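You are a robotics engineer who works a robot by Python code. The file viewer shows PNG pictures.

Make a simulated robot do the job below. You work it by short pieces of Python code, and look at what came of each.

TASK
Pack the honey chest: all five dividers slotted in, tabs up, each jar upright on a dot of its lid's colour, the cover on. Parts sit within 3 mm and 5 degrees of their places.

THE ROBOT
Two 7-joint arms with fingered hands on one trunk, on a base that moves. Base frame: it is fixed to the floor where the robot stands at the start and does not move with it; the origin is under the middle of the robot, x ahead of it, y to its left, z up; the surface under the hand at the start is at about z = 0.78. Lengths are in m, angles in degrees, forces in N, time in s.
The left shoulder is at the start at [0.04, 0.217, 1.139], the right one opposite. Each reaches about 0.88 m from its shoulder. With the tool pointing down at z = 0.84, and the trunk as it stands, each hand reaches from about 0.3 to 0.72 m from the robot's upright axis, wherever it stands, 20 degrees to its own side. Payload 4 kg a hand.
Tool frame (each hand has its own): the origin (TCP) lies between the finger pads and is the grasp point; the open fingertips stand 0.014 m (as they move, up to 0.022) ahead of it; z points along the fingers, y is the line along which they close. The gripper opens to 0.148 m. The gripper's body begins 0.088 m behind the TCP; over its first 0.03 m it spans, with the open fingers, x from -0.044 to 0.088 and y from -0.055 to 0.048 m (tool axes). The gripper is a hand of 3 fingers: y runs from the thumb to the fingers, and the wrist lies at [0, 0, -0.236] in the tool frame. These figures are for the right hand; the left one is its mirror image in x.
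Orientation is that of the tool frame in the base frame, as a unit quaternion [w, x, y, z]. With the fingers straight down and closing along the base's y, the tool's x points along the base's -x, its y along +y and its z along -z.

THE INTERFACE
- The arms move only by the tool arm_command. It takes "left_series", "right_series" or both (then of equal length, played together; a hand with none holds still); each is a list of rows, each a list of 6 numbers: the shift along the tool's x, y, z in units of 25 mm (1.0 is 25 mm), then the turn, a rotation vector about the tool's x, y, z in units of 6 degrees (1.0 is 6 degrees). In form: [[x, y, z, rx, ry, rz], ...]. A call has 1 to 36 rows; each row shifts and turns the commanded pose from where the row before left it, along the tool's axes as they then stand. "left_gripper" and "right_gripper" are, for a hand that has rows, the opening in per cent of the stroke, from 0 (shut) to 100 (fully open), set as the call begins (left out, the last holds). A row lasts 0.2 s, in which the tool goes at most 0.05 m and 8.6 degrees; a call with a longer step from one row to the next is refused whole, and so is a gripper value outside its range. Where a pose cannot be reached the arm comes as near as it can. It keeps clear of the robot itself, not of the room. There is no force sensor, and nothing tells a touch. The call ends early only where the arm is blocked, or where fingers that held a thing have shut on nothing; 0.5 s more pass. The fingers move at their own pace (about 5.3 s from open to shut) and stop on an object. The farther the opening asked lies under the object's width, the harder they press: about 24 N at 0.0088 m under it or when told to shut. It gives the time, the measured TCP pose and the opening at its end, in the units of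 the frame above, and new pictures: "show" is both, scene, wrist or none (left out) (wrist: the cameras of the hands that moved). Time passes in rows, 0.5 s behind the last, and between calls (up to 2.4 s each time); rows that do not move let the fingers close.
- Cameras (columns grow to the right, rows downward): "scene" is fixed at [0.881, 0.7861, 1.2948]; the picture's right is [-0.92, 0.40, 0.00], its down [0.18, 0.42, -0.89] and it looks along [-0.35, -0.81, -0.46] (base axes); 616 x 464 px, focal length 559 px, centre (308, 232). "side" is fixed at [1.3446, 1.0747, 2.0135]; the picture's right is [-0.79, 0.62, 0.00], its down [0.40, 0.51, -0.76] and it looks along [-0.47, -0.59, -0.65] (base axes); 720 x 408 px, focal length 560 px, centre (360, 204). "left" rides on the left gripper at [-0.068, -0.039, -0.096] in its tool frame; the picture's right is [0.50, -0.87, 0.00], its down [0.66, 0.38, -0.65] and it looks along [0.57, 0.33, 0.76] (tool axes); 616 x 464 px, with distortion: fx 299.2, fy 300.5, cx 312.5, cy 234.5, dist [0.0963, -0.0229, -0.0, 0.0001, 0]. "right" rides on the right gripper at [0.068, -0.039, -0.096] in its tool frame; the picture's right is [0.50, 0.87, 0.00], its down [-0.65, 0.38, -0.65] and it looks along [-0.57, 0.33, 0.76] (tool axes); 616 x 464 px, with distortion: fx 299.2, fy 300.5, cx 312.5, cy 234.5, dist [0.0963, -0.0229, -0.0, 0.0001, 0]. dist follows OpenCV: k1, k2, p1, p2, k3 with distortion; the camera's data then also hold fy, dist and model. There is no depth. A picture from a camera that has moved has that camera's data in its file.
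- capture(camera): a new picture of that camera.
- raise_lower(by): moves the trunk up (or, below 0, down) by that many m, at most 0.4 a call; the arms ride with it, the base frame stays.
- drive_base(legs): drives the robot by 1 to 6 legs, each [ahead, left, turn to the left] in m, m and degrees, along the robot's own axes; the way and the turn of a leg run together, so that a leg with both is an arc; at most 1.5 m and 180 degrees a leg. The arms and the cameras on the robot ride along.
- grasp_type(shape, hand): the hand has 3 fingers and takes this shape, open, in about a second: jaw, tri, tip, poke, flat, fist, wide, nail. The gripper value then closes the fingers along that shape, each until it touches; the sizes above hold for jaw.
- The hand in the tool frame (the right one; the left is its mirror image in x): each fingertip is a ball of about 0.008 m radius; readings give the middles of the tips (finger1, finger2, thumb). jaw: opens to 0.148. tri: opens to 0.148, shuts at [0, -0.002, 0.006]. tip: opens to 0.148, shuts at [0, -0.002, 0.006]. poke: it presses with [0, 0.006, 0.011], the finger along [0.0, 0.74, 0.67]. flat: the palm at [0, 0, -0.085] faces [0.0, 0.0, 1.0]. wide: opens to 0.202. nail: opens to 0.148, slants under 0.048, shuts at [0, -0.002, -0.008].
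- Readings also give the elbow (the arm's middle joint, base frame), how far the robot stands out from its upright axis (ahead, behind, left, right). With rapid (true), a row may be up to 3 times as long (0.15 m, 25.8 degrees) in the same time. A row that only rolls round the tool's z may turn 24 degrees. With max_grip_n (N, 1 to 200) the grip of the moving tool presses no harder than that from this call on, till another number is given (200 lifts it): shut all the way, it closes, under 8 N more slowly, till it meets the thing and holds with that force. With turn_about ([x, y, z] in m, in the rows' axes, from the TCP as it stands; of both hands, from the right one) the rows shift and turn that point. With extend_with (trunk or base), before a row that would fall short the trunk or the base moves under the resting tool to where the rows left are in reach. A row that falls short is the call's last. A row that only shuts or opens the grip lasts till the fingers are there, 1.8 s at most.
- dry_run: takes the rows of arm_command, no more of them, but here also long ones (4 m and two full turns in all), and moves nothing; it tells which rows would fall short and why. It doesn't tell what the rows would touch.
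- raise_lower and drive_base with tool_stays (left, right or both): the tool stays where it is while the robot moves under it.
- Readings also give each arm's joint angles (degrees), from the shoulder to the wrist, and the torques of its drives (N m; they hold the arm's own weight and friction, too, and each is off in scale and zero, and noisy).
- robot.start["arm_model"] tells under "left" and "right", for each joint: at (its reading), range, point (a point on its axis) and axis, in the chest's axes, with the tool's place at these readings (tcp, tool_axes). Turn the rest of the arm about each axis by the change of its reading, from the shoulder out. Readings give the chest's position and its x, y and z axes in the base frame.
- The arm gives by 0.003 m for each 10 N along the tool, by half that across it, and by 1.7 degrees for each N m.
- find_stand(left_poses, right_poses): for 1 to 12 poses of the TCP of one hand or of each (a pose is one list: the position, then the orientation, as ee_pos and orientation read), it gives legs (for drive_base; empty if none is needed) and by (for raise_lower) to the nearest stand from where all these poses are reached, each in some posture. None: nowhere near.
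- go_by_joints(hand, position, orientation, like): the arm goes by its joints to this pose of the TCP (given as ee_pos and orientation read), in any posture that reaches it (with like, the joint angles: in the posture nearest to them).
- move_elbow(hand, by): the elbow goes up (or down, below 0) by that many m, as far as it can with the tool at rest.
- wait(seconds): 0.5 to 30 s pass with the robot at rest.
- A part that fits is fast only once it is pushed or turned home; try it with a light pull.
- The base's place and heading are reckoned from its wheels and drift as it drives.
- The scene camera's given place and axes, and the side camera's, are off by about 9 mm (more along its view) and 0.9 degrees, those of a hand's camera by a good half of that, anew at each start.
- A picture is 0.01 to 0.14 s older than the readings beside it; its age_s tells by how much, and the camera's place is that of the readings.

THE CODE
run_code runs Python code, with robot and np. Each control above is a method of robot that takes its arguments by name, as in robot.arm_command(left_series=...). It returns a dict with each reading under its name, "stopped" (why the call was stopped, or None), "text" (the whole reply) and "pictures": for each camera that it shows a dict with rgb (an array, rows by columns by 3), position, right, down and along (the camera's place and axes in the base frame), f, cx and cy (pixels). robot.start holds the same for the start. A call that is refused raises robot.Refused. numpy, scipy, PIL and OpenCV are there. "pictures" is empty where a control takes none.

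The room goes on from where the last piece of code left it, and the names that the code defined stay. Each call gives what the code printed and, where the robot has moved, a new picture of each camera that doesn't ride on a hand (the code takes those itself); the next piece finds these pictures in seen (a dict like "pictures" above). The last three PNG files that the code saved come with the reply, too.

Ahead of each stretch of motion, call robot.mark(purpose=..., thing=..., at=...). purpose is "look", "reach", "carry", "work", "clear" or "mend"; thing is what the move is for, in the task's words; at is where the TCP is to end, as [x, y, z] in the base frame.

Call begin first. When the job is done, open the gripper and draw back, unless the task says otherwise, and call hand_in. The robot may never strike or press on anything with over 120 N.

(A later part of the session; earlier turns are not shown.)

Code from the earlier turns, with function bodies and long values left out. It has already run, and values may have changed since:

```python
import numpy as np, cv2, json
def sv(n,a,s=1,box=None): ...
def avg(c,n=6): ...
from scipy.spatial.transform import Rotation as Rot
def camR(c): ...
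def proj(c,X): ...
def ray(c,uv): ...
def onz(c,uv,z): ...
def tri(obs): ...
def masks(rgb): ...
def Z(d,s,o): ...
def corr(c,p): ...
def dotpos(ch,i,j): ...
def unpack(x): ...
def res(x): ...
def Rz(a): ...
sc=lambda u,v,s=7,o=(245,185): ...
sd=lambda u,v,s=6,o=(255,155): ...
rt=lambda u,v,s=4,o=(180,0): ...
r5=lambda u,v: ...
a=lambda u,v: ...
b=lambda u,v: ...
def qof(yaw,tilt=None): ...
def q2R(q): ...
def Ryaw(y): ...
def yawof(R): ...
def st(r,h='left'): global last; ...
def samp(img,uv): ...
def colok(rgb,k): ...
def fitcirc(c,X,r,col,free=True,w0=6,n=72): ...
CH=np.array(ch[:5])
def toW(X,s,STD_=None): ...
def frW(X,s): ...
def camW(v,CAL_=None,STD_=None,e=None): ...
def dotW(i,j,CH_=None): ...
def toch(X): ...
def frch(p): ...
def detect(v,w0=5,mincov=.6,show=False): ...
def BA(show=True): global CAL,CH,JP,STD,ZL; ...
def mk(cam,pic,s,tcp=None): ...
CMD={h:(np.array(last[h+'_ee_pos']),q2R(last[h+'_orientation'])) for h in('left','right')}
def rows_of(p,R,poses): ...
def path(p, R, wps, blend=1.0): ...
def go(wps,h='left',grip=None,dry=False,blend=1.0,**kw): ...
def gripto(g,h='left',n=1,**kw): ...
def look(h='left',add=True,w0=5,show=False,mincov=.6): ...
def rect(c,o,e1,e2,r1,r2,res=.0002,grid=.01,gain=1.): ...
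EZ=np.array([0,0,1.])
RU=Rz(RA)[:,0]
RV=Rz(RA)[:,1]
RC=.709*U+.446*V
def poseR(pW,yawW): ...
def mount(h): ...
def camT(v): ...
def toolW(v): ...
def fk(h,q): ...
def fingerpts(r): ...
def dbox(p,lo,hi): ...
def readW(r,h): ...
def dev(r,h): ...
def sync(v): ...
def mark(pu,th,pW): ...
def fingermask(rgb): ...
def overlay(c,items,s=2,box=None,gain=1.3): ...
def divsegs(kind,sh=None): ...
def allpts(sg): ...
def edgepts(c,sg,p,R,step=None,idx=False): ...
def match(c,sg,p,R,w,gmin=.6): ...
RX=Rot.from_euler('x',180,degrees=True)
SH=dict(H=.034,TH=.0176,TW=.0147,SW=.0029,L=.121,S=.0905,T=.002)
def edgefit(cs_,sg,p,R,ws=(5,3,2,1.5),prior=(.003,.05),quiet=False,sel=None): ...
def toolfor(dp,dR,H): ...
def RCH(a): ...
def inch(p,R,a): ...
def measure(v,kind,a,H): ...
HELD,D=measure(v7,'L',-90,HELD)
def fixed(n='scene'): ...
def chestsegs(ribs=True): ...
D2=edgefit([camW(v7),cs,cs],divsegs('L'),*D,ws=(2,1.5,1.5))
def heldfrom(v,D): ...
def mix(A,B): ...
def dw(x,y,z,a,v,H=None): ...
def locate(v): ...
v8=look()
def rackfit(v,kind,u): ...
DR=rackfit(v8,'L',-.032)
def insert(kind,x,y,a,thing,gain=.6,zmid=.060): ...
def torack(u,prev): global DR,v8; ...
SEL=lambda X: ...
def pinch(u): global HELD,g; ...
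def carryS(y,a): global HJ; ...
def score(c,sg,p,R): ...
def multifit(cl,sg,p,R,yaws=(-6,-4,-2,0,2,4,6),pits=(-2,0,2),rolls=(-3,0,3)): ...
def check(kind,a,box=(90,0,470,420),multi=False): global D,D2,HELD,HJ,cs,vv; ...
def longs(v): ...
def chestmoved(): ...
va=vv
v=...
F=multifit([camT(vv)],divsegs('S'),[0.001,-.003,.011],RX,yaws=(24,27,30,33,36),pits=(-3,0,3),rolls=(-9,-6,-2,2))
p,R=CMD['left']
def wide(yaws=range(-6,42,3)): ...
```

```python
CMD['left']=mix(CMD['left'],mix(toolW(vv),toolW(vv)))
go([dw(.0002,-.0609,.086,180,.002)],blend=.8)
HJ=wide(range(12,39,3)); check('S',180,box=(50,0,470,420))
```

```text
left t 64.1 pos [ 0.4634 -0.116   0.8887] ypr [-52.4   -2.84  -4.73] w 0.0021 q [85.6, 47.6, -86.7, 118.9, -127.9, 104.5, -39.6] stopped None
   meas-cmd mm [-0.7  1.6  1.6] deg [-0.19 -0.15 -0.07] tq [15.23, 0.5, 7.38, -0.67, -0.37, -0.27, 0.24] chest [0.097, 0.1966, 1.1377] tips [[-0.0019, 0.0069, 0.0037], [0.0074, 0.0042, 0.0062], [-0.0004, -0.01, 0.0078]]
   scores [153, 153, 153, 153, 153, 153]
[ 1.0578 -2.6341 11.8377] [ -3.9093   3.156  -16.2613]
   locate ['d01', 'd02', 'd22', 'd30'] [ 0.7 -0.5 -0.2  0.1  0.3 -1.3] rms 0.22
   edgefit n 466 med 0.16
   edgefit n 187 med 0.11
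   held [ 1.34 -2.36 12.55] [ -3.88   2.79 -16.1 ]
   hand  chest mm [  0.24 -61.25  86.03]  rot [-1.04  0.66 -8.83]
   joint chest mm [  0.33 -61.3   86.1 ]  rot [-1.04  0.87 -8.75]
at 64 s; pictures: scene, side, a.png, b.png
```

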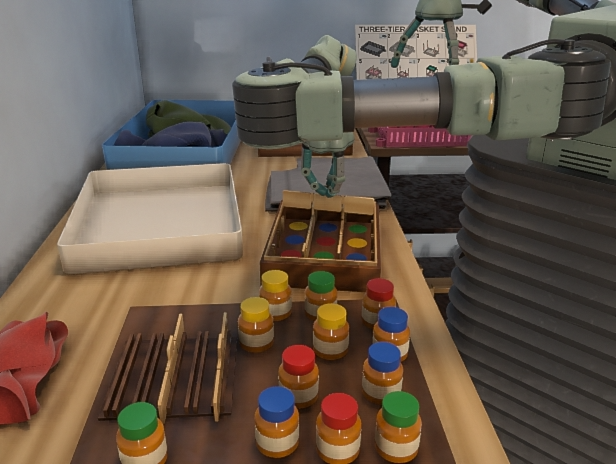

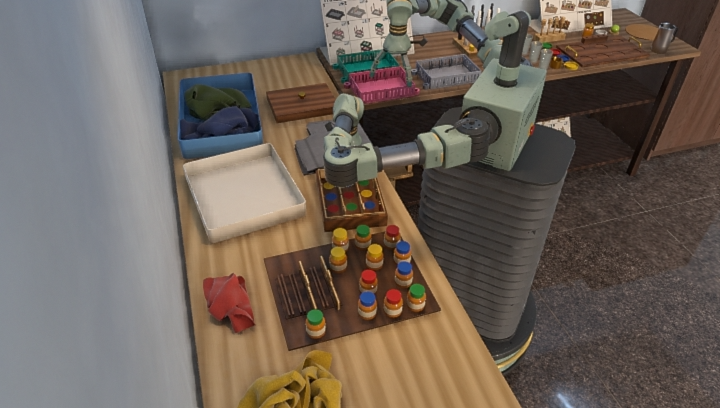

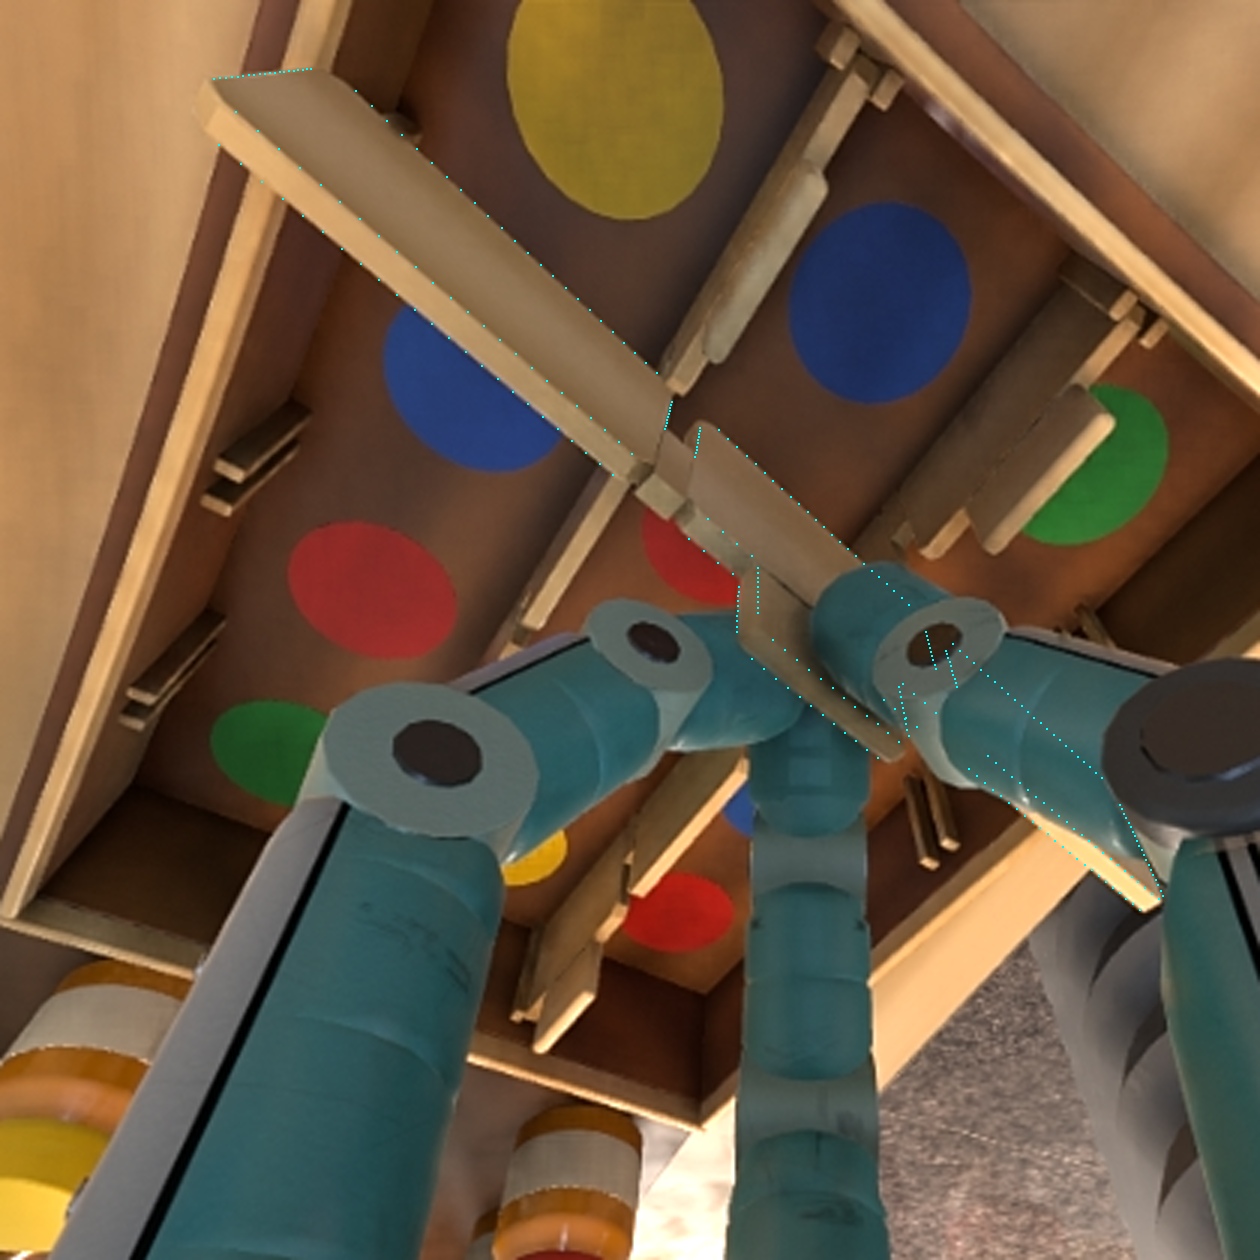

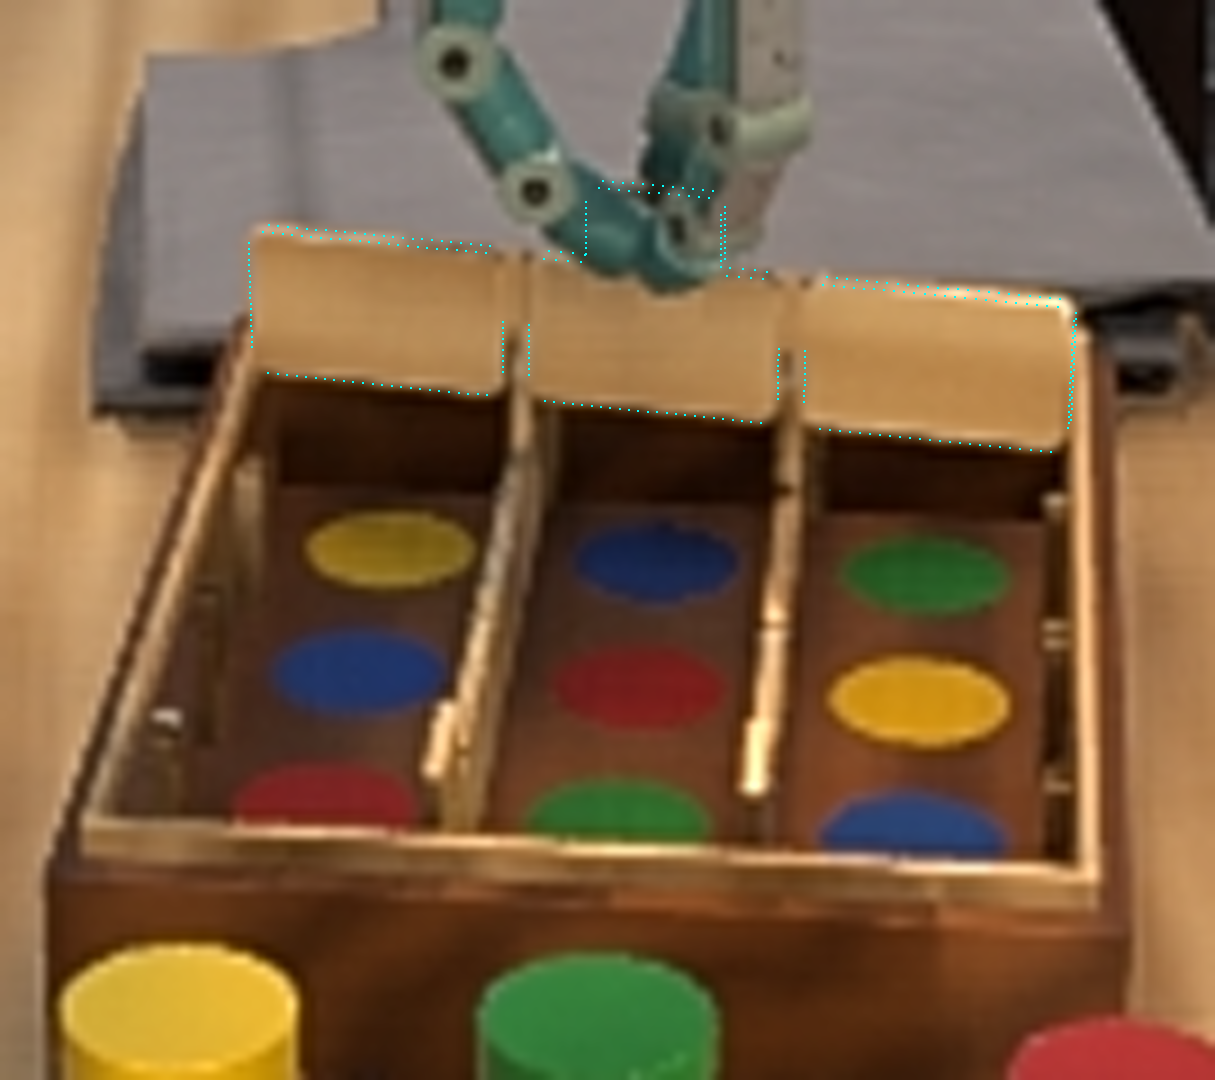

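```python
prev=HJ
for k in range(4):
    r=robot.wait(seconds=2); st(r); print(r['left_fingertips'])
    HJ=wide(range(-6,21,3)); ch_=np.degrees((HJ[1]*prev[1].inv()).magnitude()); prev=HJ
    if ch_<.4 or HJ[0][2]>.016: break
check('S',180,box=(50,0,470,420))
```

```text
left t 66.1 pos [ 0.4634 -0.1159  0.8887] ypr [-52.3   -2.79  -4.64] w 0.0021 q [85.5, 47.6, -86.7, 118.9, -127.9, 104.5, -39.6] stopped None
[[-0.0032, 0.0066, 0.0036], [0.0074, 0.0042, 0.0062], [-0.0004, -0.01, 0.0078]]
   scores [156, 156, 156, 156, 156, 156]
[ 1.3716 -2.3348 12.5874] [ -3.9001   2.7146 -15.9881]
   locate ['d01', 'd02', 'd22', 'd30'] [ 0.7 -0.2 -0.4  0.   0.3 -1. ] rms 0.21
   edgefit n 464 med 0.16
   edgefit n 188 med 0.11
   held [ 1.34 -2.36 12.53] [ -3.9    2.81 -16.02]
   hand  chest mm [  0.3  -60.76  85.85]  rot [-1.01  0.77 -8.82]
   joint chest mm [  0.33 -60.78  85.89]  rot [-1.01  0.89 -8.78]
at 66 s; pictures: scene, side, a.png, b.png
```

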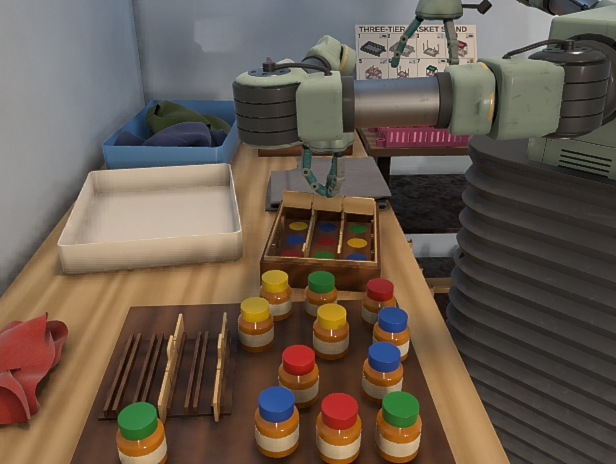

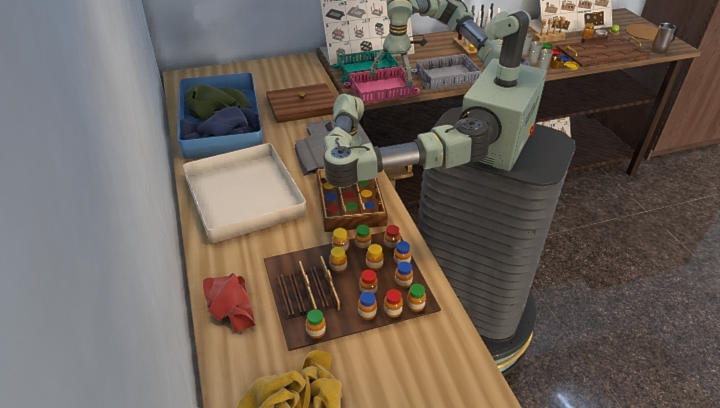

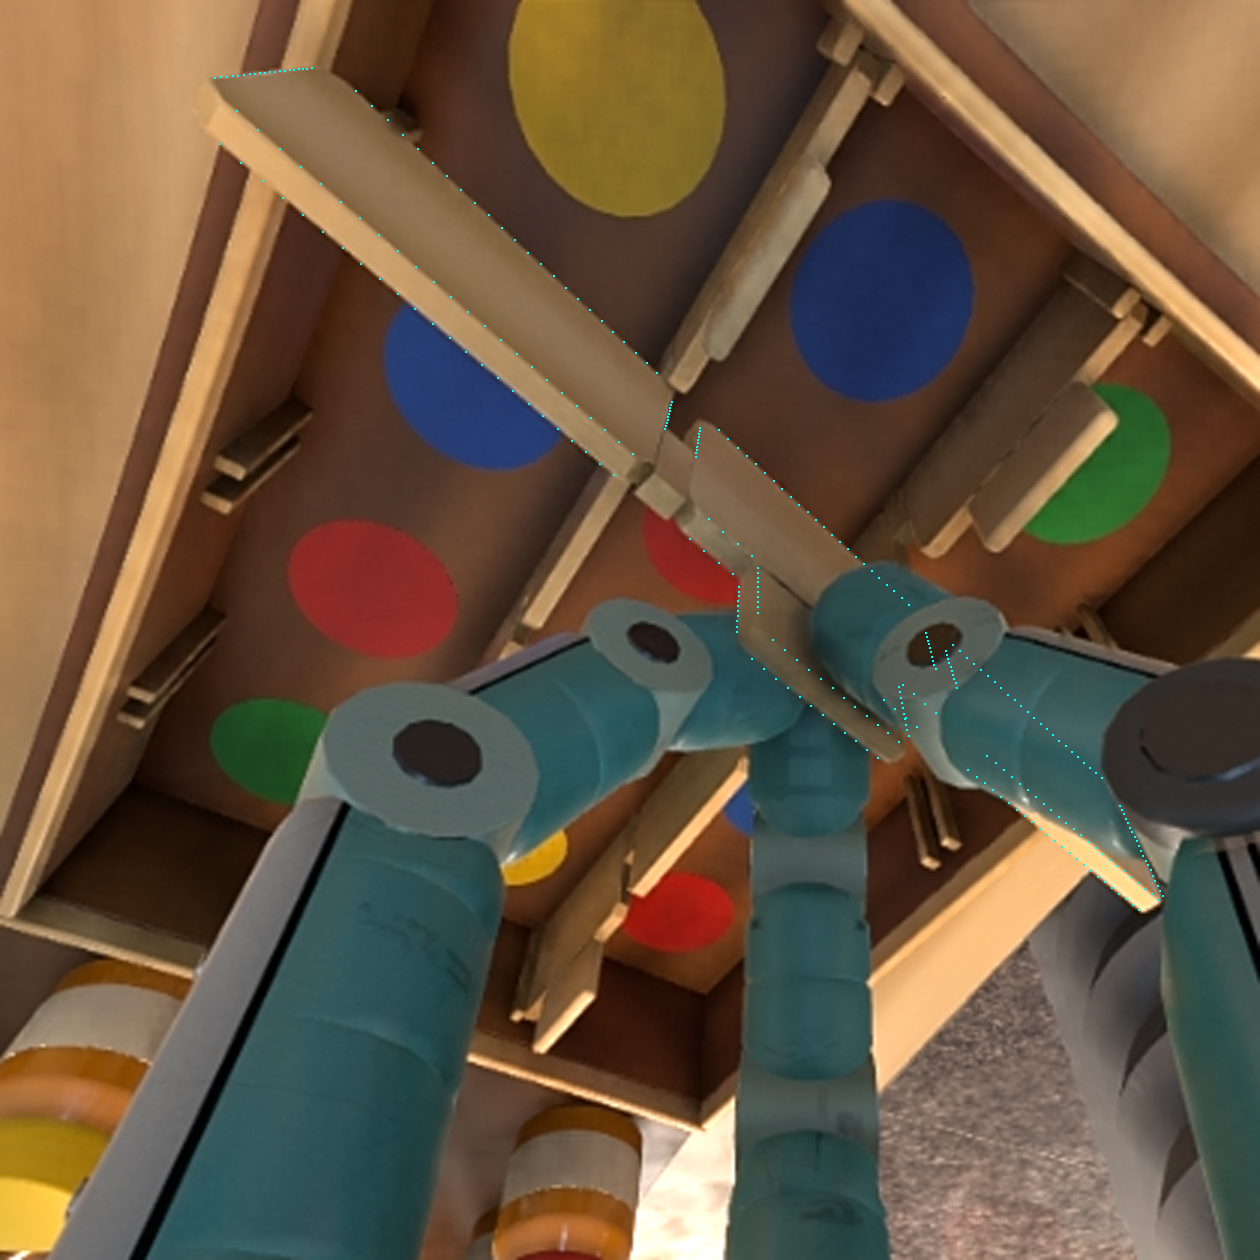

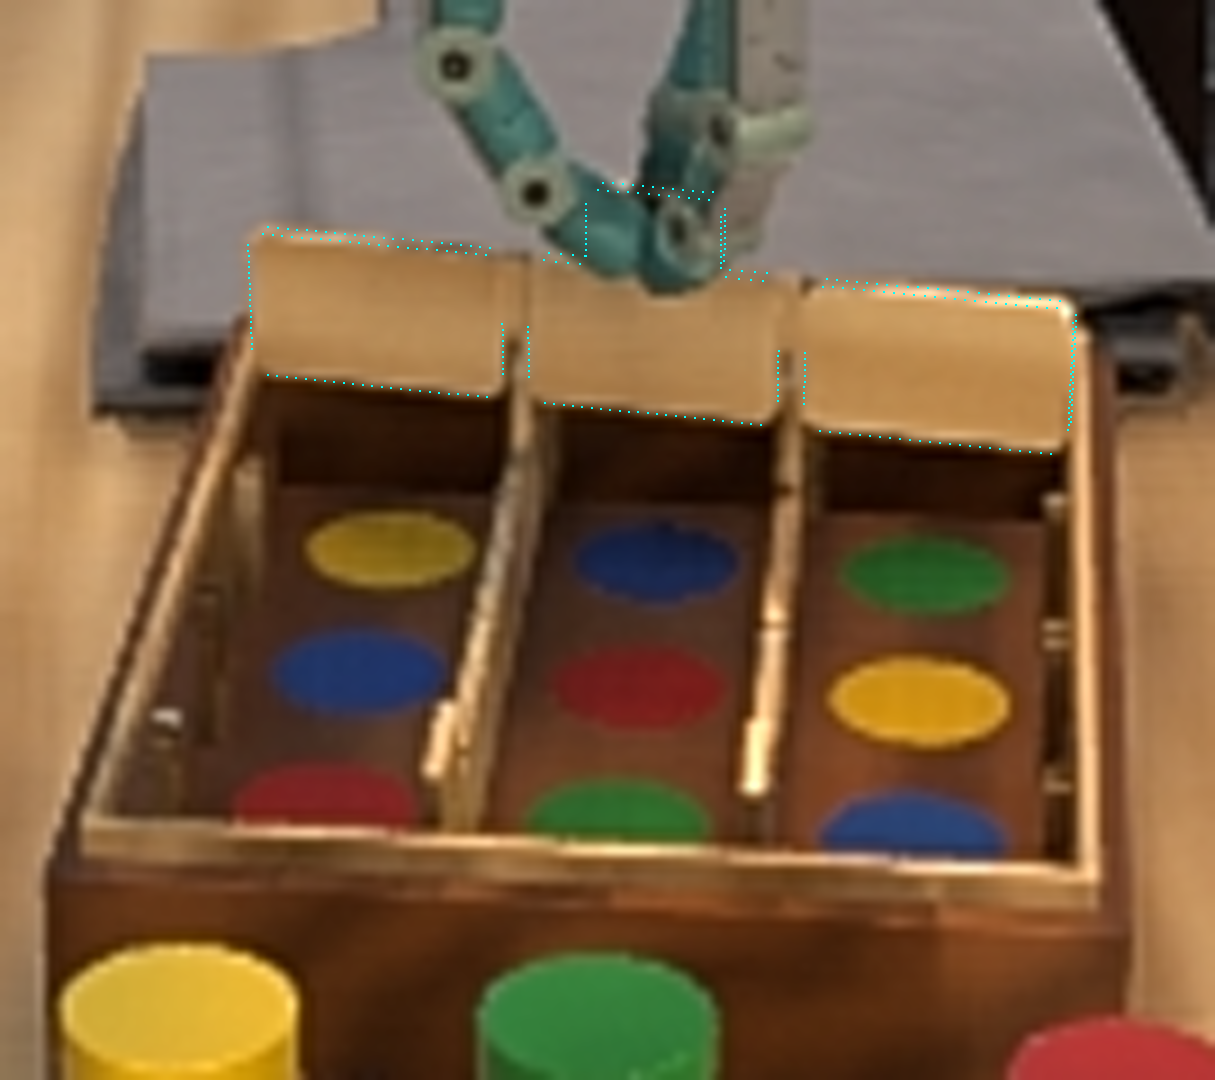

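```python
def halfsync(v,k=.7):
    h=v['cam']; p,R=toolW(v); p0,R0=CMD[h]; print('   sync mm',np.round((p-p0)*1000,1),np.round(np.degrees((R*R0.inv()).as_rotvec()),2))
    CMD[h]=(p0+k*(p-p0),Rot.from_rotvec(k*(R*R0.inv()).as_rotvec())*R0)
def ends(y,kind='S'):
    Dm=mix(D2,mix(D,D2)); E=np.array([toch(Dm[0]+Dm[1].apply([s*SH[kind],0,-.034]))-[0,y,CH[2]] for s in(-1,1)])*1000; print('   bottom corners',np.round(E,1).tolist()); return E
halfsync(vv); mark('carry','short divider',dw(0,-.0609,.034,180,0)[0])
go([dw(.0002,-.0609,.085,180,.002)],blend=1)
check('S',180,box=(50,0,470,420),multi=True); E=ends(-.061)
if abs(E[:,0].mean())<1.2 and np.abs(E[:,1]).max()<2 and abs(E[0,2]-E[1,2])<2.5:
    halfsync(vv,.6); go([dw(.0002,-.0609,.083,180,.002),dw(.0002,-.0609,.072,180,.005)],blend=.6); check('S',180,box=(50,0,470,420)); E=ends(-.061)
```

```text
sync mm [0.2 0.3 0.3] [-0.17 -0.16 -0.08]
left t 67.2 pos [ 0.4629 -0.1158  0.888 ] ypr [-43.64  -3.17  -3.3 ] w 0.0021 q [85.4, 46.4, -86.7, 119.3, -130.5, 107.2, -30.7] stopped None
   meas-cmd mm [-0.8  1.2  1.4] deg [ 0.2  -0.04  0.05] tq [15.7, -0.66, 6.89, -0.59, -0.4, -0.08, 0.26] chest [0.0969, 0.1966, 1.1377] tips [[-0.0032, 0.0066, 0.0036], [0.0074, 0.0042, 0.0062], [-0.0004, -0.01, 0.0078]]
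   locate ['d01', 'd02', 'd22', 'd30', 'd32'] [-0.5 -1.8 -1.4 -0.7  0.9 -4.9] rms 0.29
   scores [329, 329, 329, 329, 329, 329]
   edgefit n 187 med 0.1
   held [ 1.2  -2.28 12.59] [ -3.83   3.   -16.05]
   hand  chest mm [  0.31 -61.09  84.59]  rot [ 0.15  0.16 -0.43]
   joint chest mm [  0.42 -61.17  84.81]  rot [ 0.14  0.43 -0.33]
   bottom corners [[90.7, -0.6, 50.2], [-90.3, 0.5, 51.3]]
   sync mm [-0.1 -0.4 -0.1] [ 0.26  0.09 -0.35]
left t 68.8 pos [ 0.463  -0.1154  0.8753] ypr [-43.73  -3.47  -3.42] w 0.0021 q [83.9, 46.6, -87.2, 119.7, -132.0, 105.8, -29.8] stopped None
   meas-cmd mm [-0.5  1.5  1.6] deg [-0.06 -0.01 -0.05] tq [15.08, 0.33, 7.15, -0.51, -0.38, -0.24, 0.22] chest [0.0969, 0.1966, 1.1377] tips [[-0.0032, 0.0066, 0.0036], [0.0074, 0.0042, 0.0062], [-0.0004, -0.01, 0.0078]]
   locate ['d01', 'd02', 'd22', 'd30', 'd32'] [ 0.3 -0.9 -0.5  1.4  0.3 -1.5] rms 0.45
   edgefit n 454 med 0.18
   edgefit n 189 med 0.09
   held [ 1.18 -2.23 12.72] [ -3.88   2.92 -15.96]
   hand  chest mm [  0.13 -61.18  72.39]  rot [ 0.04 -0.34 -0.23]
   joint chest mm [  0.23 -61.15  72.34]  rot [-0.02 -0.11 -0.15]
   bottom corners [[90.8, -0.4, 38.6], [-90.2, 0.1, 38.1]]
at 69 s; pictures: scene, side, a.png, b.png
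```

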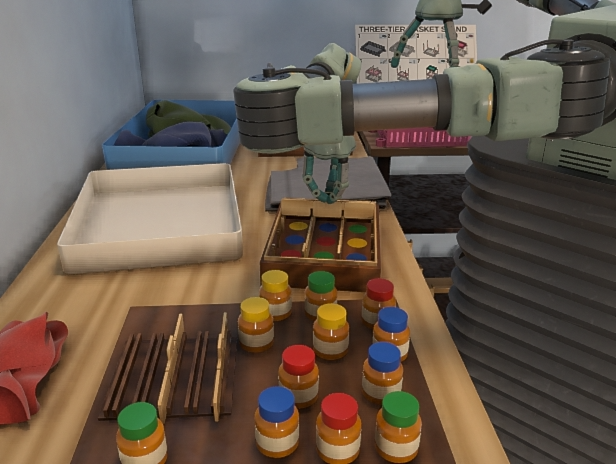

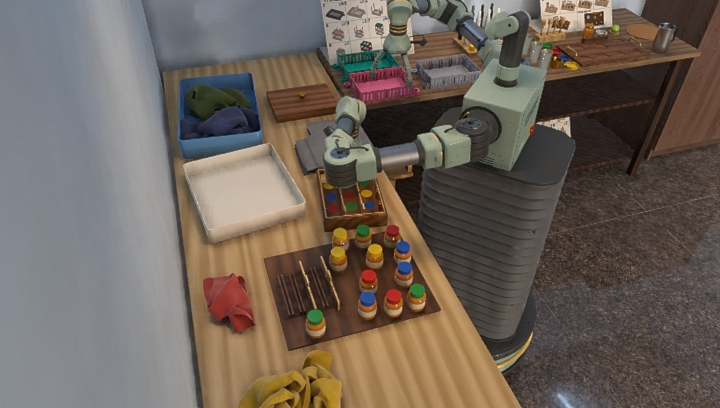

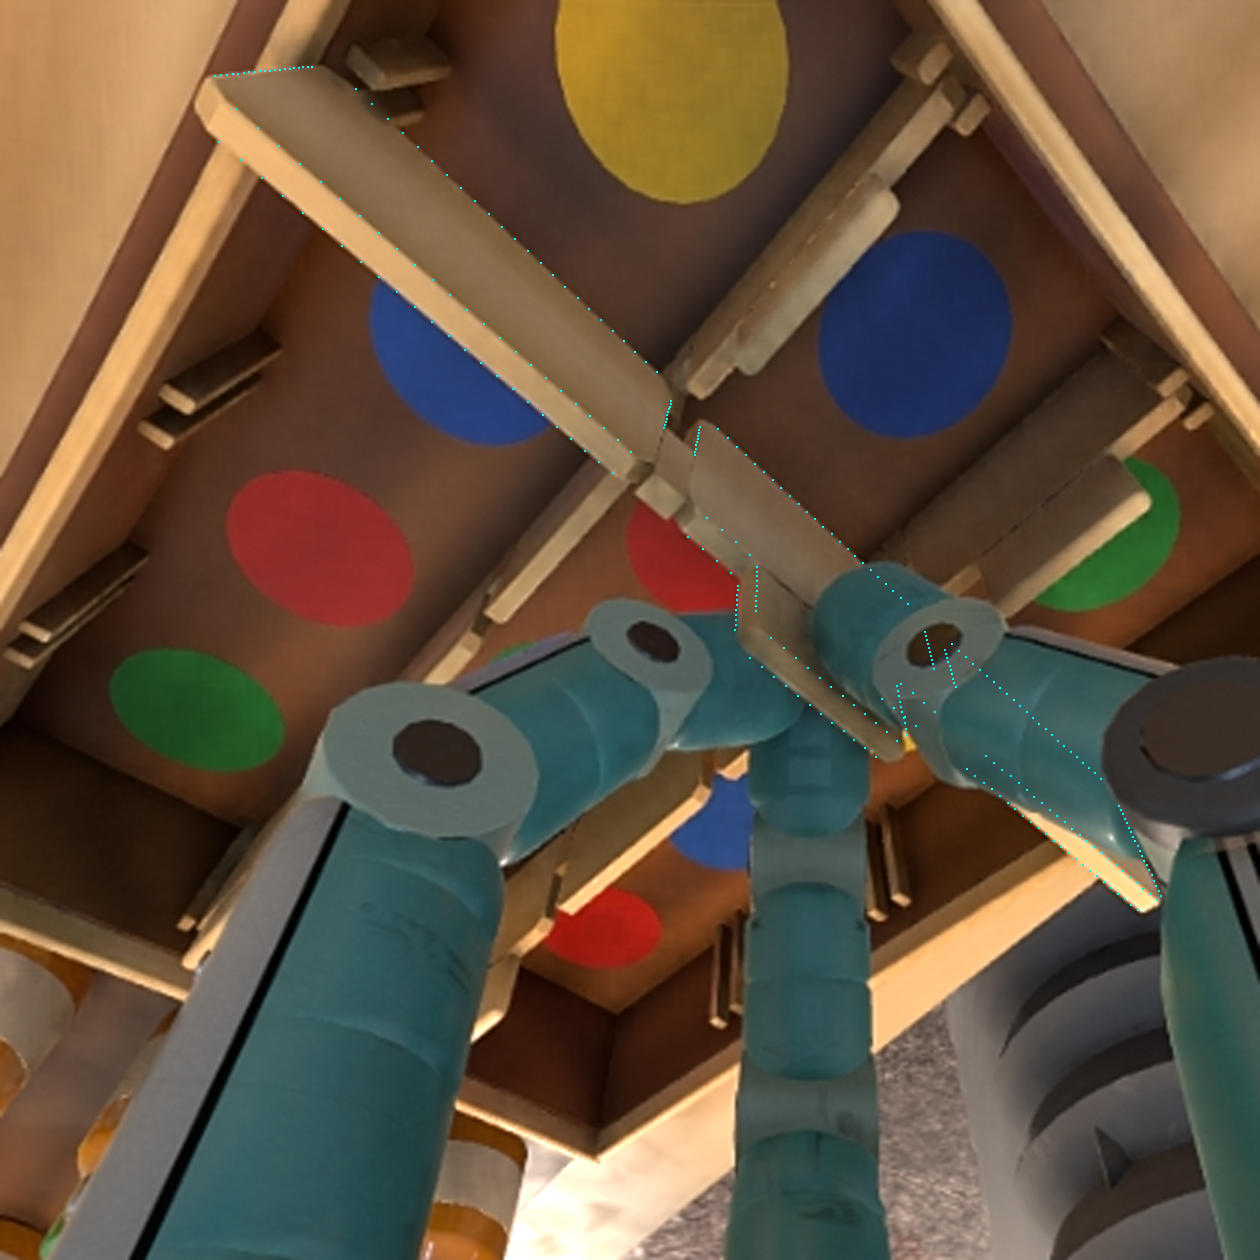

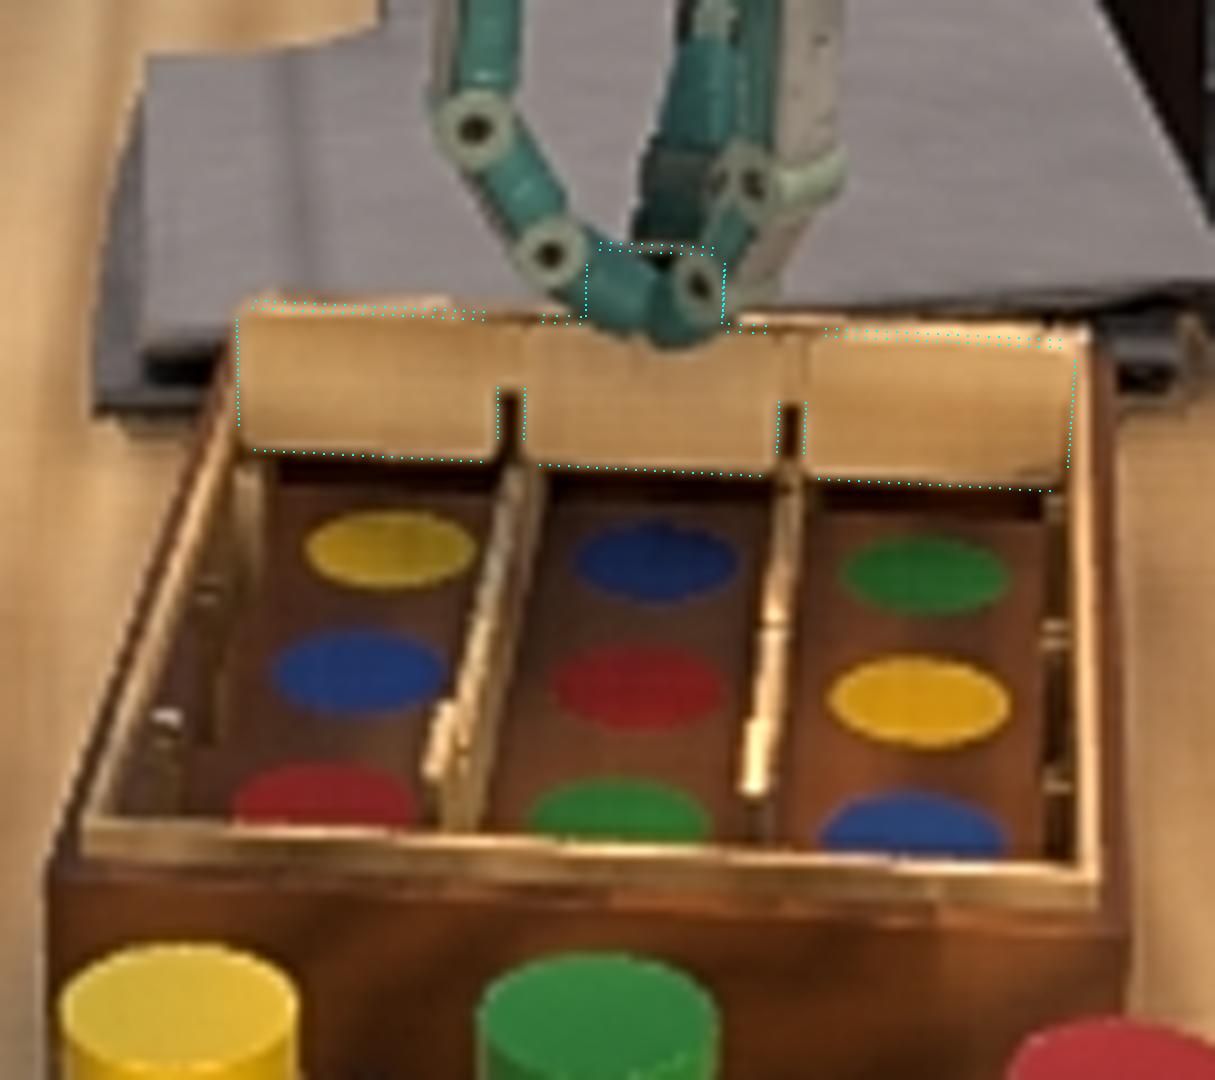

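```python
insert('S',.0002,-.0609,180,'short divider'); longs(vv)
```

```text
left t 70.3 pos [ 0.4626 -0.1167  0.8622] ypr [-43.61  -3.71  -3.71] w 0.0021 q [82.4, 46.5, -87.7, 119.5, -133.2, 104.5, -29.2] stopped None
   meas-cmd mm [-0.9  0.1  0.9] deg [-0.42  0.02  0.05] tq [15.14, 0.82, 6.92, -0.14, -0.43, -0.29, 0.22] chest [0.0969, 0.1966, 1.1377] tips [[-0.0032, 0.0066, 0.0036], [0.0074, 0.0042, 0.0062], [-0.0004, -0.01, 0.0078]]
   locate ['d01', 'd02', 'd22', 'd30', 'd32'] [ 0.7 -2.1  0.3  0.6 -0.6 -0.6] rms 0.23
   edgefit n 438 med 0.17
   edgefit n 181 med 0.09
   held [ 1.16 -2.51 12.01] [ -4.34   2.89 -16.12]
   hand  chest mm [  0.34 -61.37  60.  ]  rot [ 0.15 -0.47 -0.06]
   joint chest mm [  0.41 -61.55  60.5 ]  rot [ 0.24 -0.32 -0.01]
left t 71.7 pos [ 0.4622 -0.117   0.8365] ypr [-43.61  -3.71  -3.71] w 0.0019 q [79.3, 46.2, -88.7, 118.6, -135.4, 101.8, -28.2] stopped None
   meas-cmd mm [-1.3 -0.2  3.4] deg [-0.42  0.02  0.05] tq [13.96, 0.81, 6.4, -0.07, -0.35, -0.26, 0.26] chest [0.0969, 0.1967, 1.1377] tips [[-0.0032, 0.0066, 0.0036], [0.0074, 0.0042, 0.0062], [-0.0004, -0.01, 0.0078]]
   locate ['d12', 'd22', 'd32'] [ 1.  -1.6  0.1  0.4 -0.4 -0.9] rms 0.25
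   edgefit n 442 med 0.25
   edgefit n 193 med 0.16
   held [ 0.75 -2.49 11.62] [ -5.13   2.86 -15.73]
   hand  chest mm [  0.22 -61.65  34.41]  rot [ 1.02 -0.85 -0.49]
   joint chest mm [  0.41 -61.82  34.84]  rot [ 1.06 -0.41 -0.34]
   long chest mm [30.67 -0.2  33.84]  rot [-0.08  0.22 -0.01]
   long chest mm [-29.66  -0.37  34.05]  rot [-0.12  0.73  0.12]
at 72 s; pictures: scene, side, a.png, b.png
```

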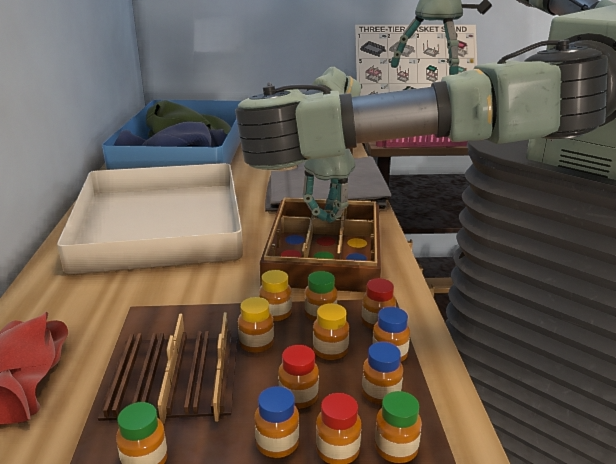

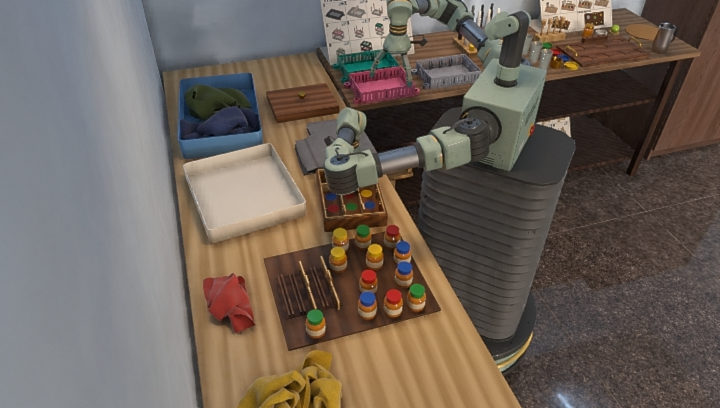

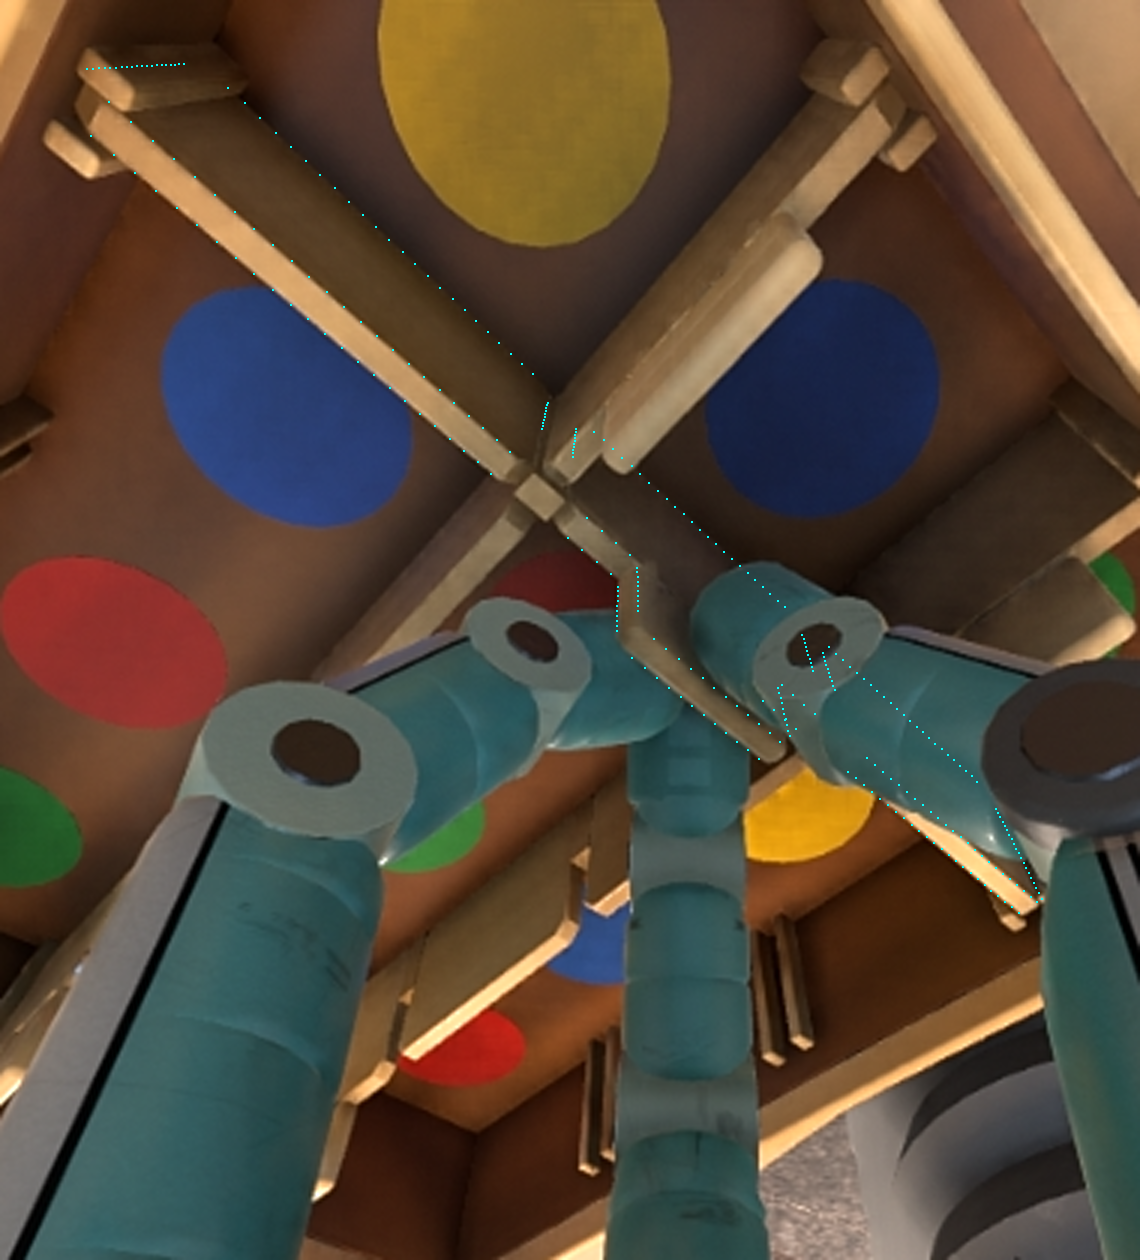

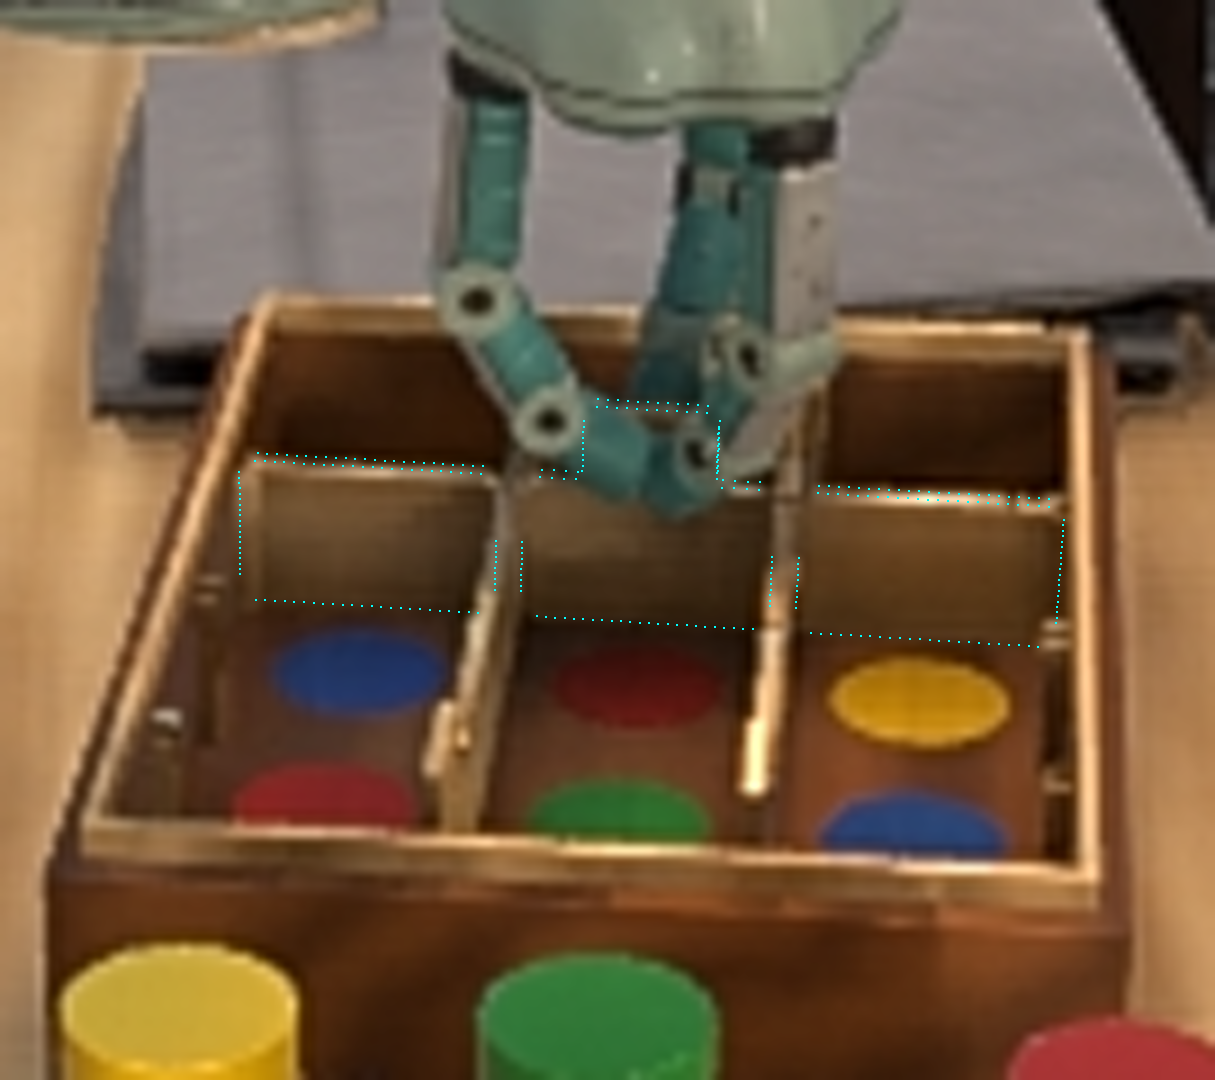

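```python
def torack(u,prev,untwist=0):
    global v8,DR
    p,R=CMD['left']; mark('clear',prev,np.r_[p[:2],.905]); gripto(14)
    R=Rot.from_euler('z',untwist,degrees=True)*R
    gS=RC+RU*(u-.0032)+RV*.0003+EZ*.8416
    mark('reach','short divider',gS)
    go(([(p+EZ*.001,R,.015)] if untwist else [])+[(p+EZ*.02,R,.015),(np.r_[p[:2],.905],R,.03),(np.r_[gS[:2],.91],Ryaw(70.6),.04),(gS+EZ*.03,Ryaw(70.6),.02)])
    v8=look()
    if v8['obs']: locate(v8)
    DR=rackfit(v8,'S',u)
torack(0,'short divider',14)
sv('b.png',fixed('side')['rgb'],9,(305,155,400,240))
```

```text
left t 73.0 pos [ 0.4613 -0.116   0.8354] ypr [-43.61  -3.71  -3.71] w 0.0223 q [79.1, 46.1, -88.8, 118.6, -135.5, 101.7, -28.1] stopped None
   meas-cmd mm [-2.2  0.8  2.3] deg [-0.42  0.02  0.05] tq [16.02, 0.28, 7.34, -0.28, -0.36, -0.32, 0.21] chest [0.097, 0.1967, 1.1377] tips [[-0.0174, 0.01, 0.0055], [0.0162, 0.0094, 0.0057], [-0.0007, -0.0185, 0.0052]]
left t 77.6 pos [0.8163 0.1883 0.8718] ypr [71.77  0.41  0.02] w 0.0209 q [72.5, 93.9, -79.7, 87.0, -118.6, 99.1, 8.9] stopped None
   meas-cmd mm [0.5 1.4 0.2] deg [-0.38  0.15  0.2 ] tq [5.11, 4.91, 6.97, -1.23, -0.2, -0.2, 0.22] chest [0.0972, 0.1981, 1.1385] tips [[-0.016, 0.0087, 0.0059], [0.0162, 0.0094, 0.0057], [0.0002, -0.0174, 0.0062]]
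   locate ['G1', 'Y1', 'Y2'] [-1.3 -1.1  2.  -0.2  0.6  0.1] rms 0.25
   edgefit n 144 med 0.1
   rack [ -0.96  -0.14 826.83] [ 0.03 -0.09  0.03] tool [ -4.59   2.06 871.01] [70.8   0.44 -0.04]
at 78 s; pictures: scene, side, a.png, b.png
```

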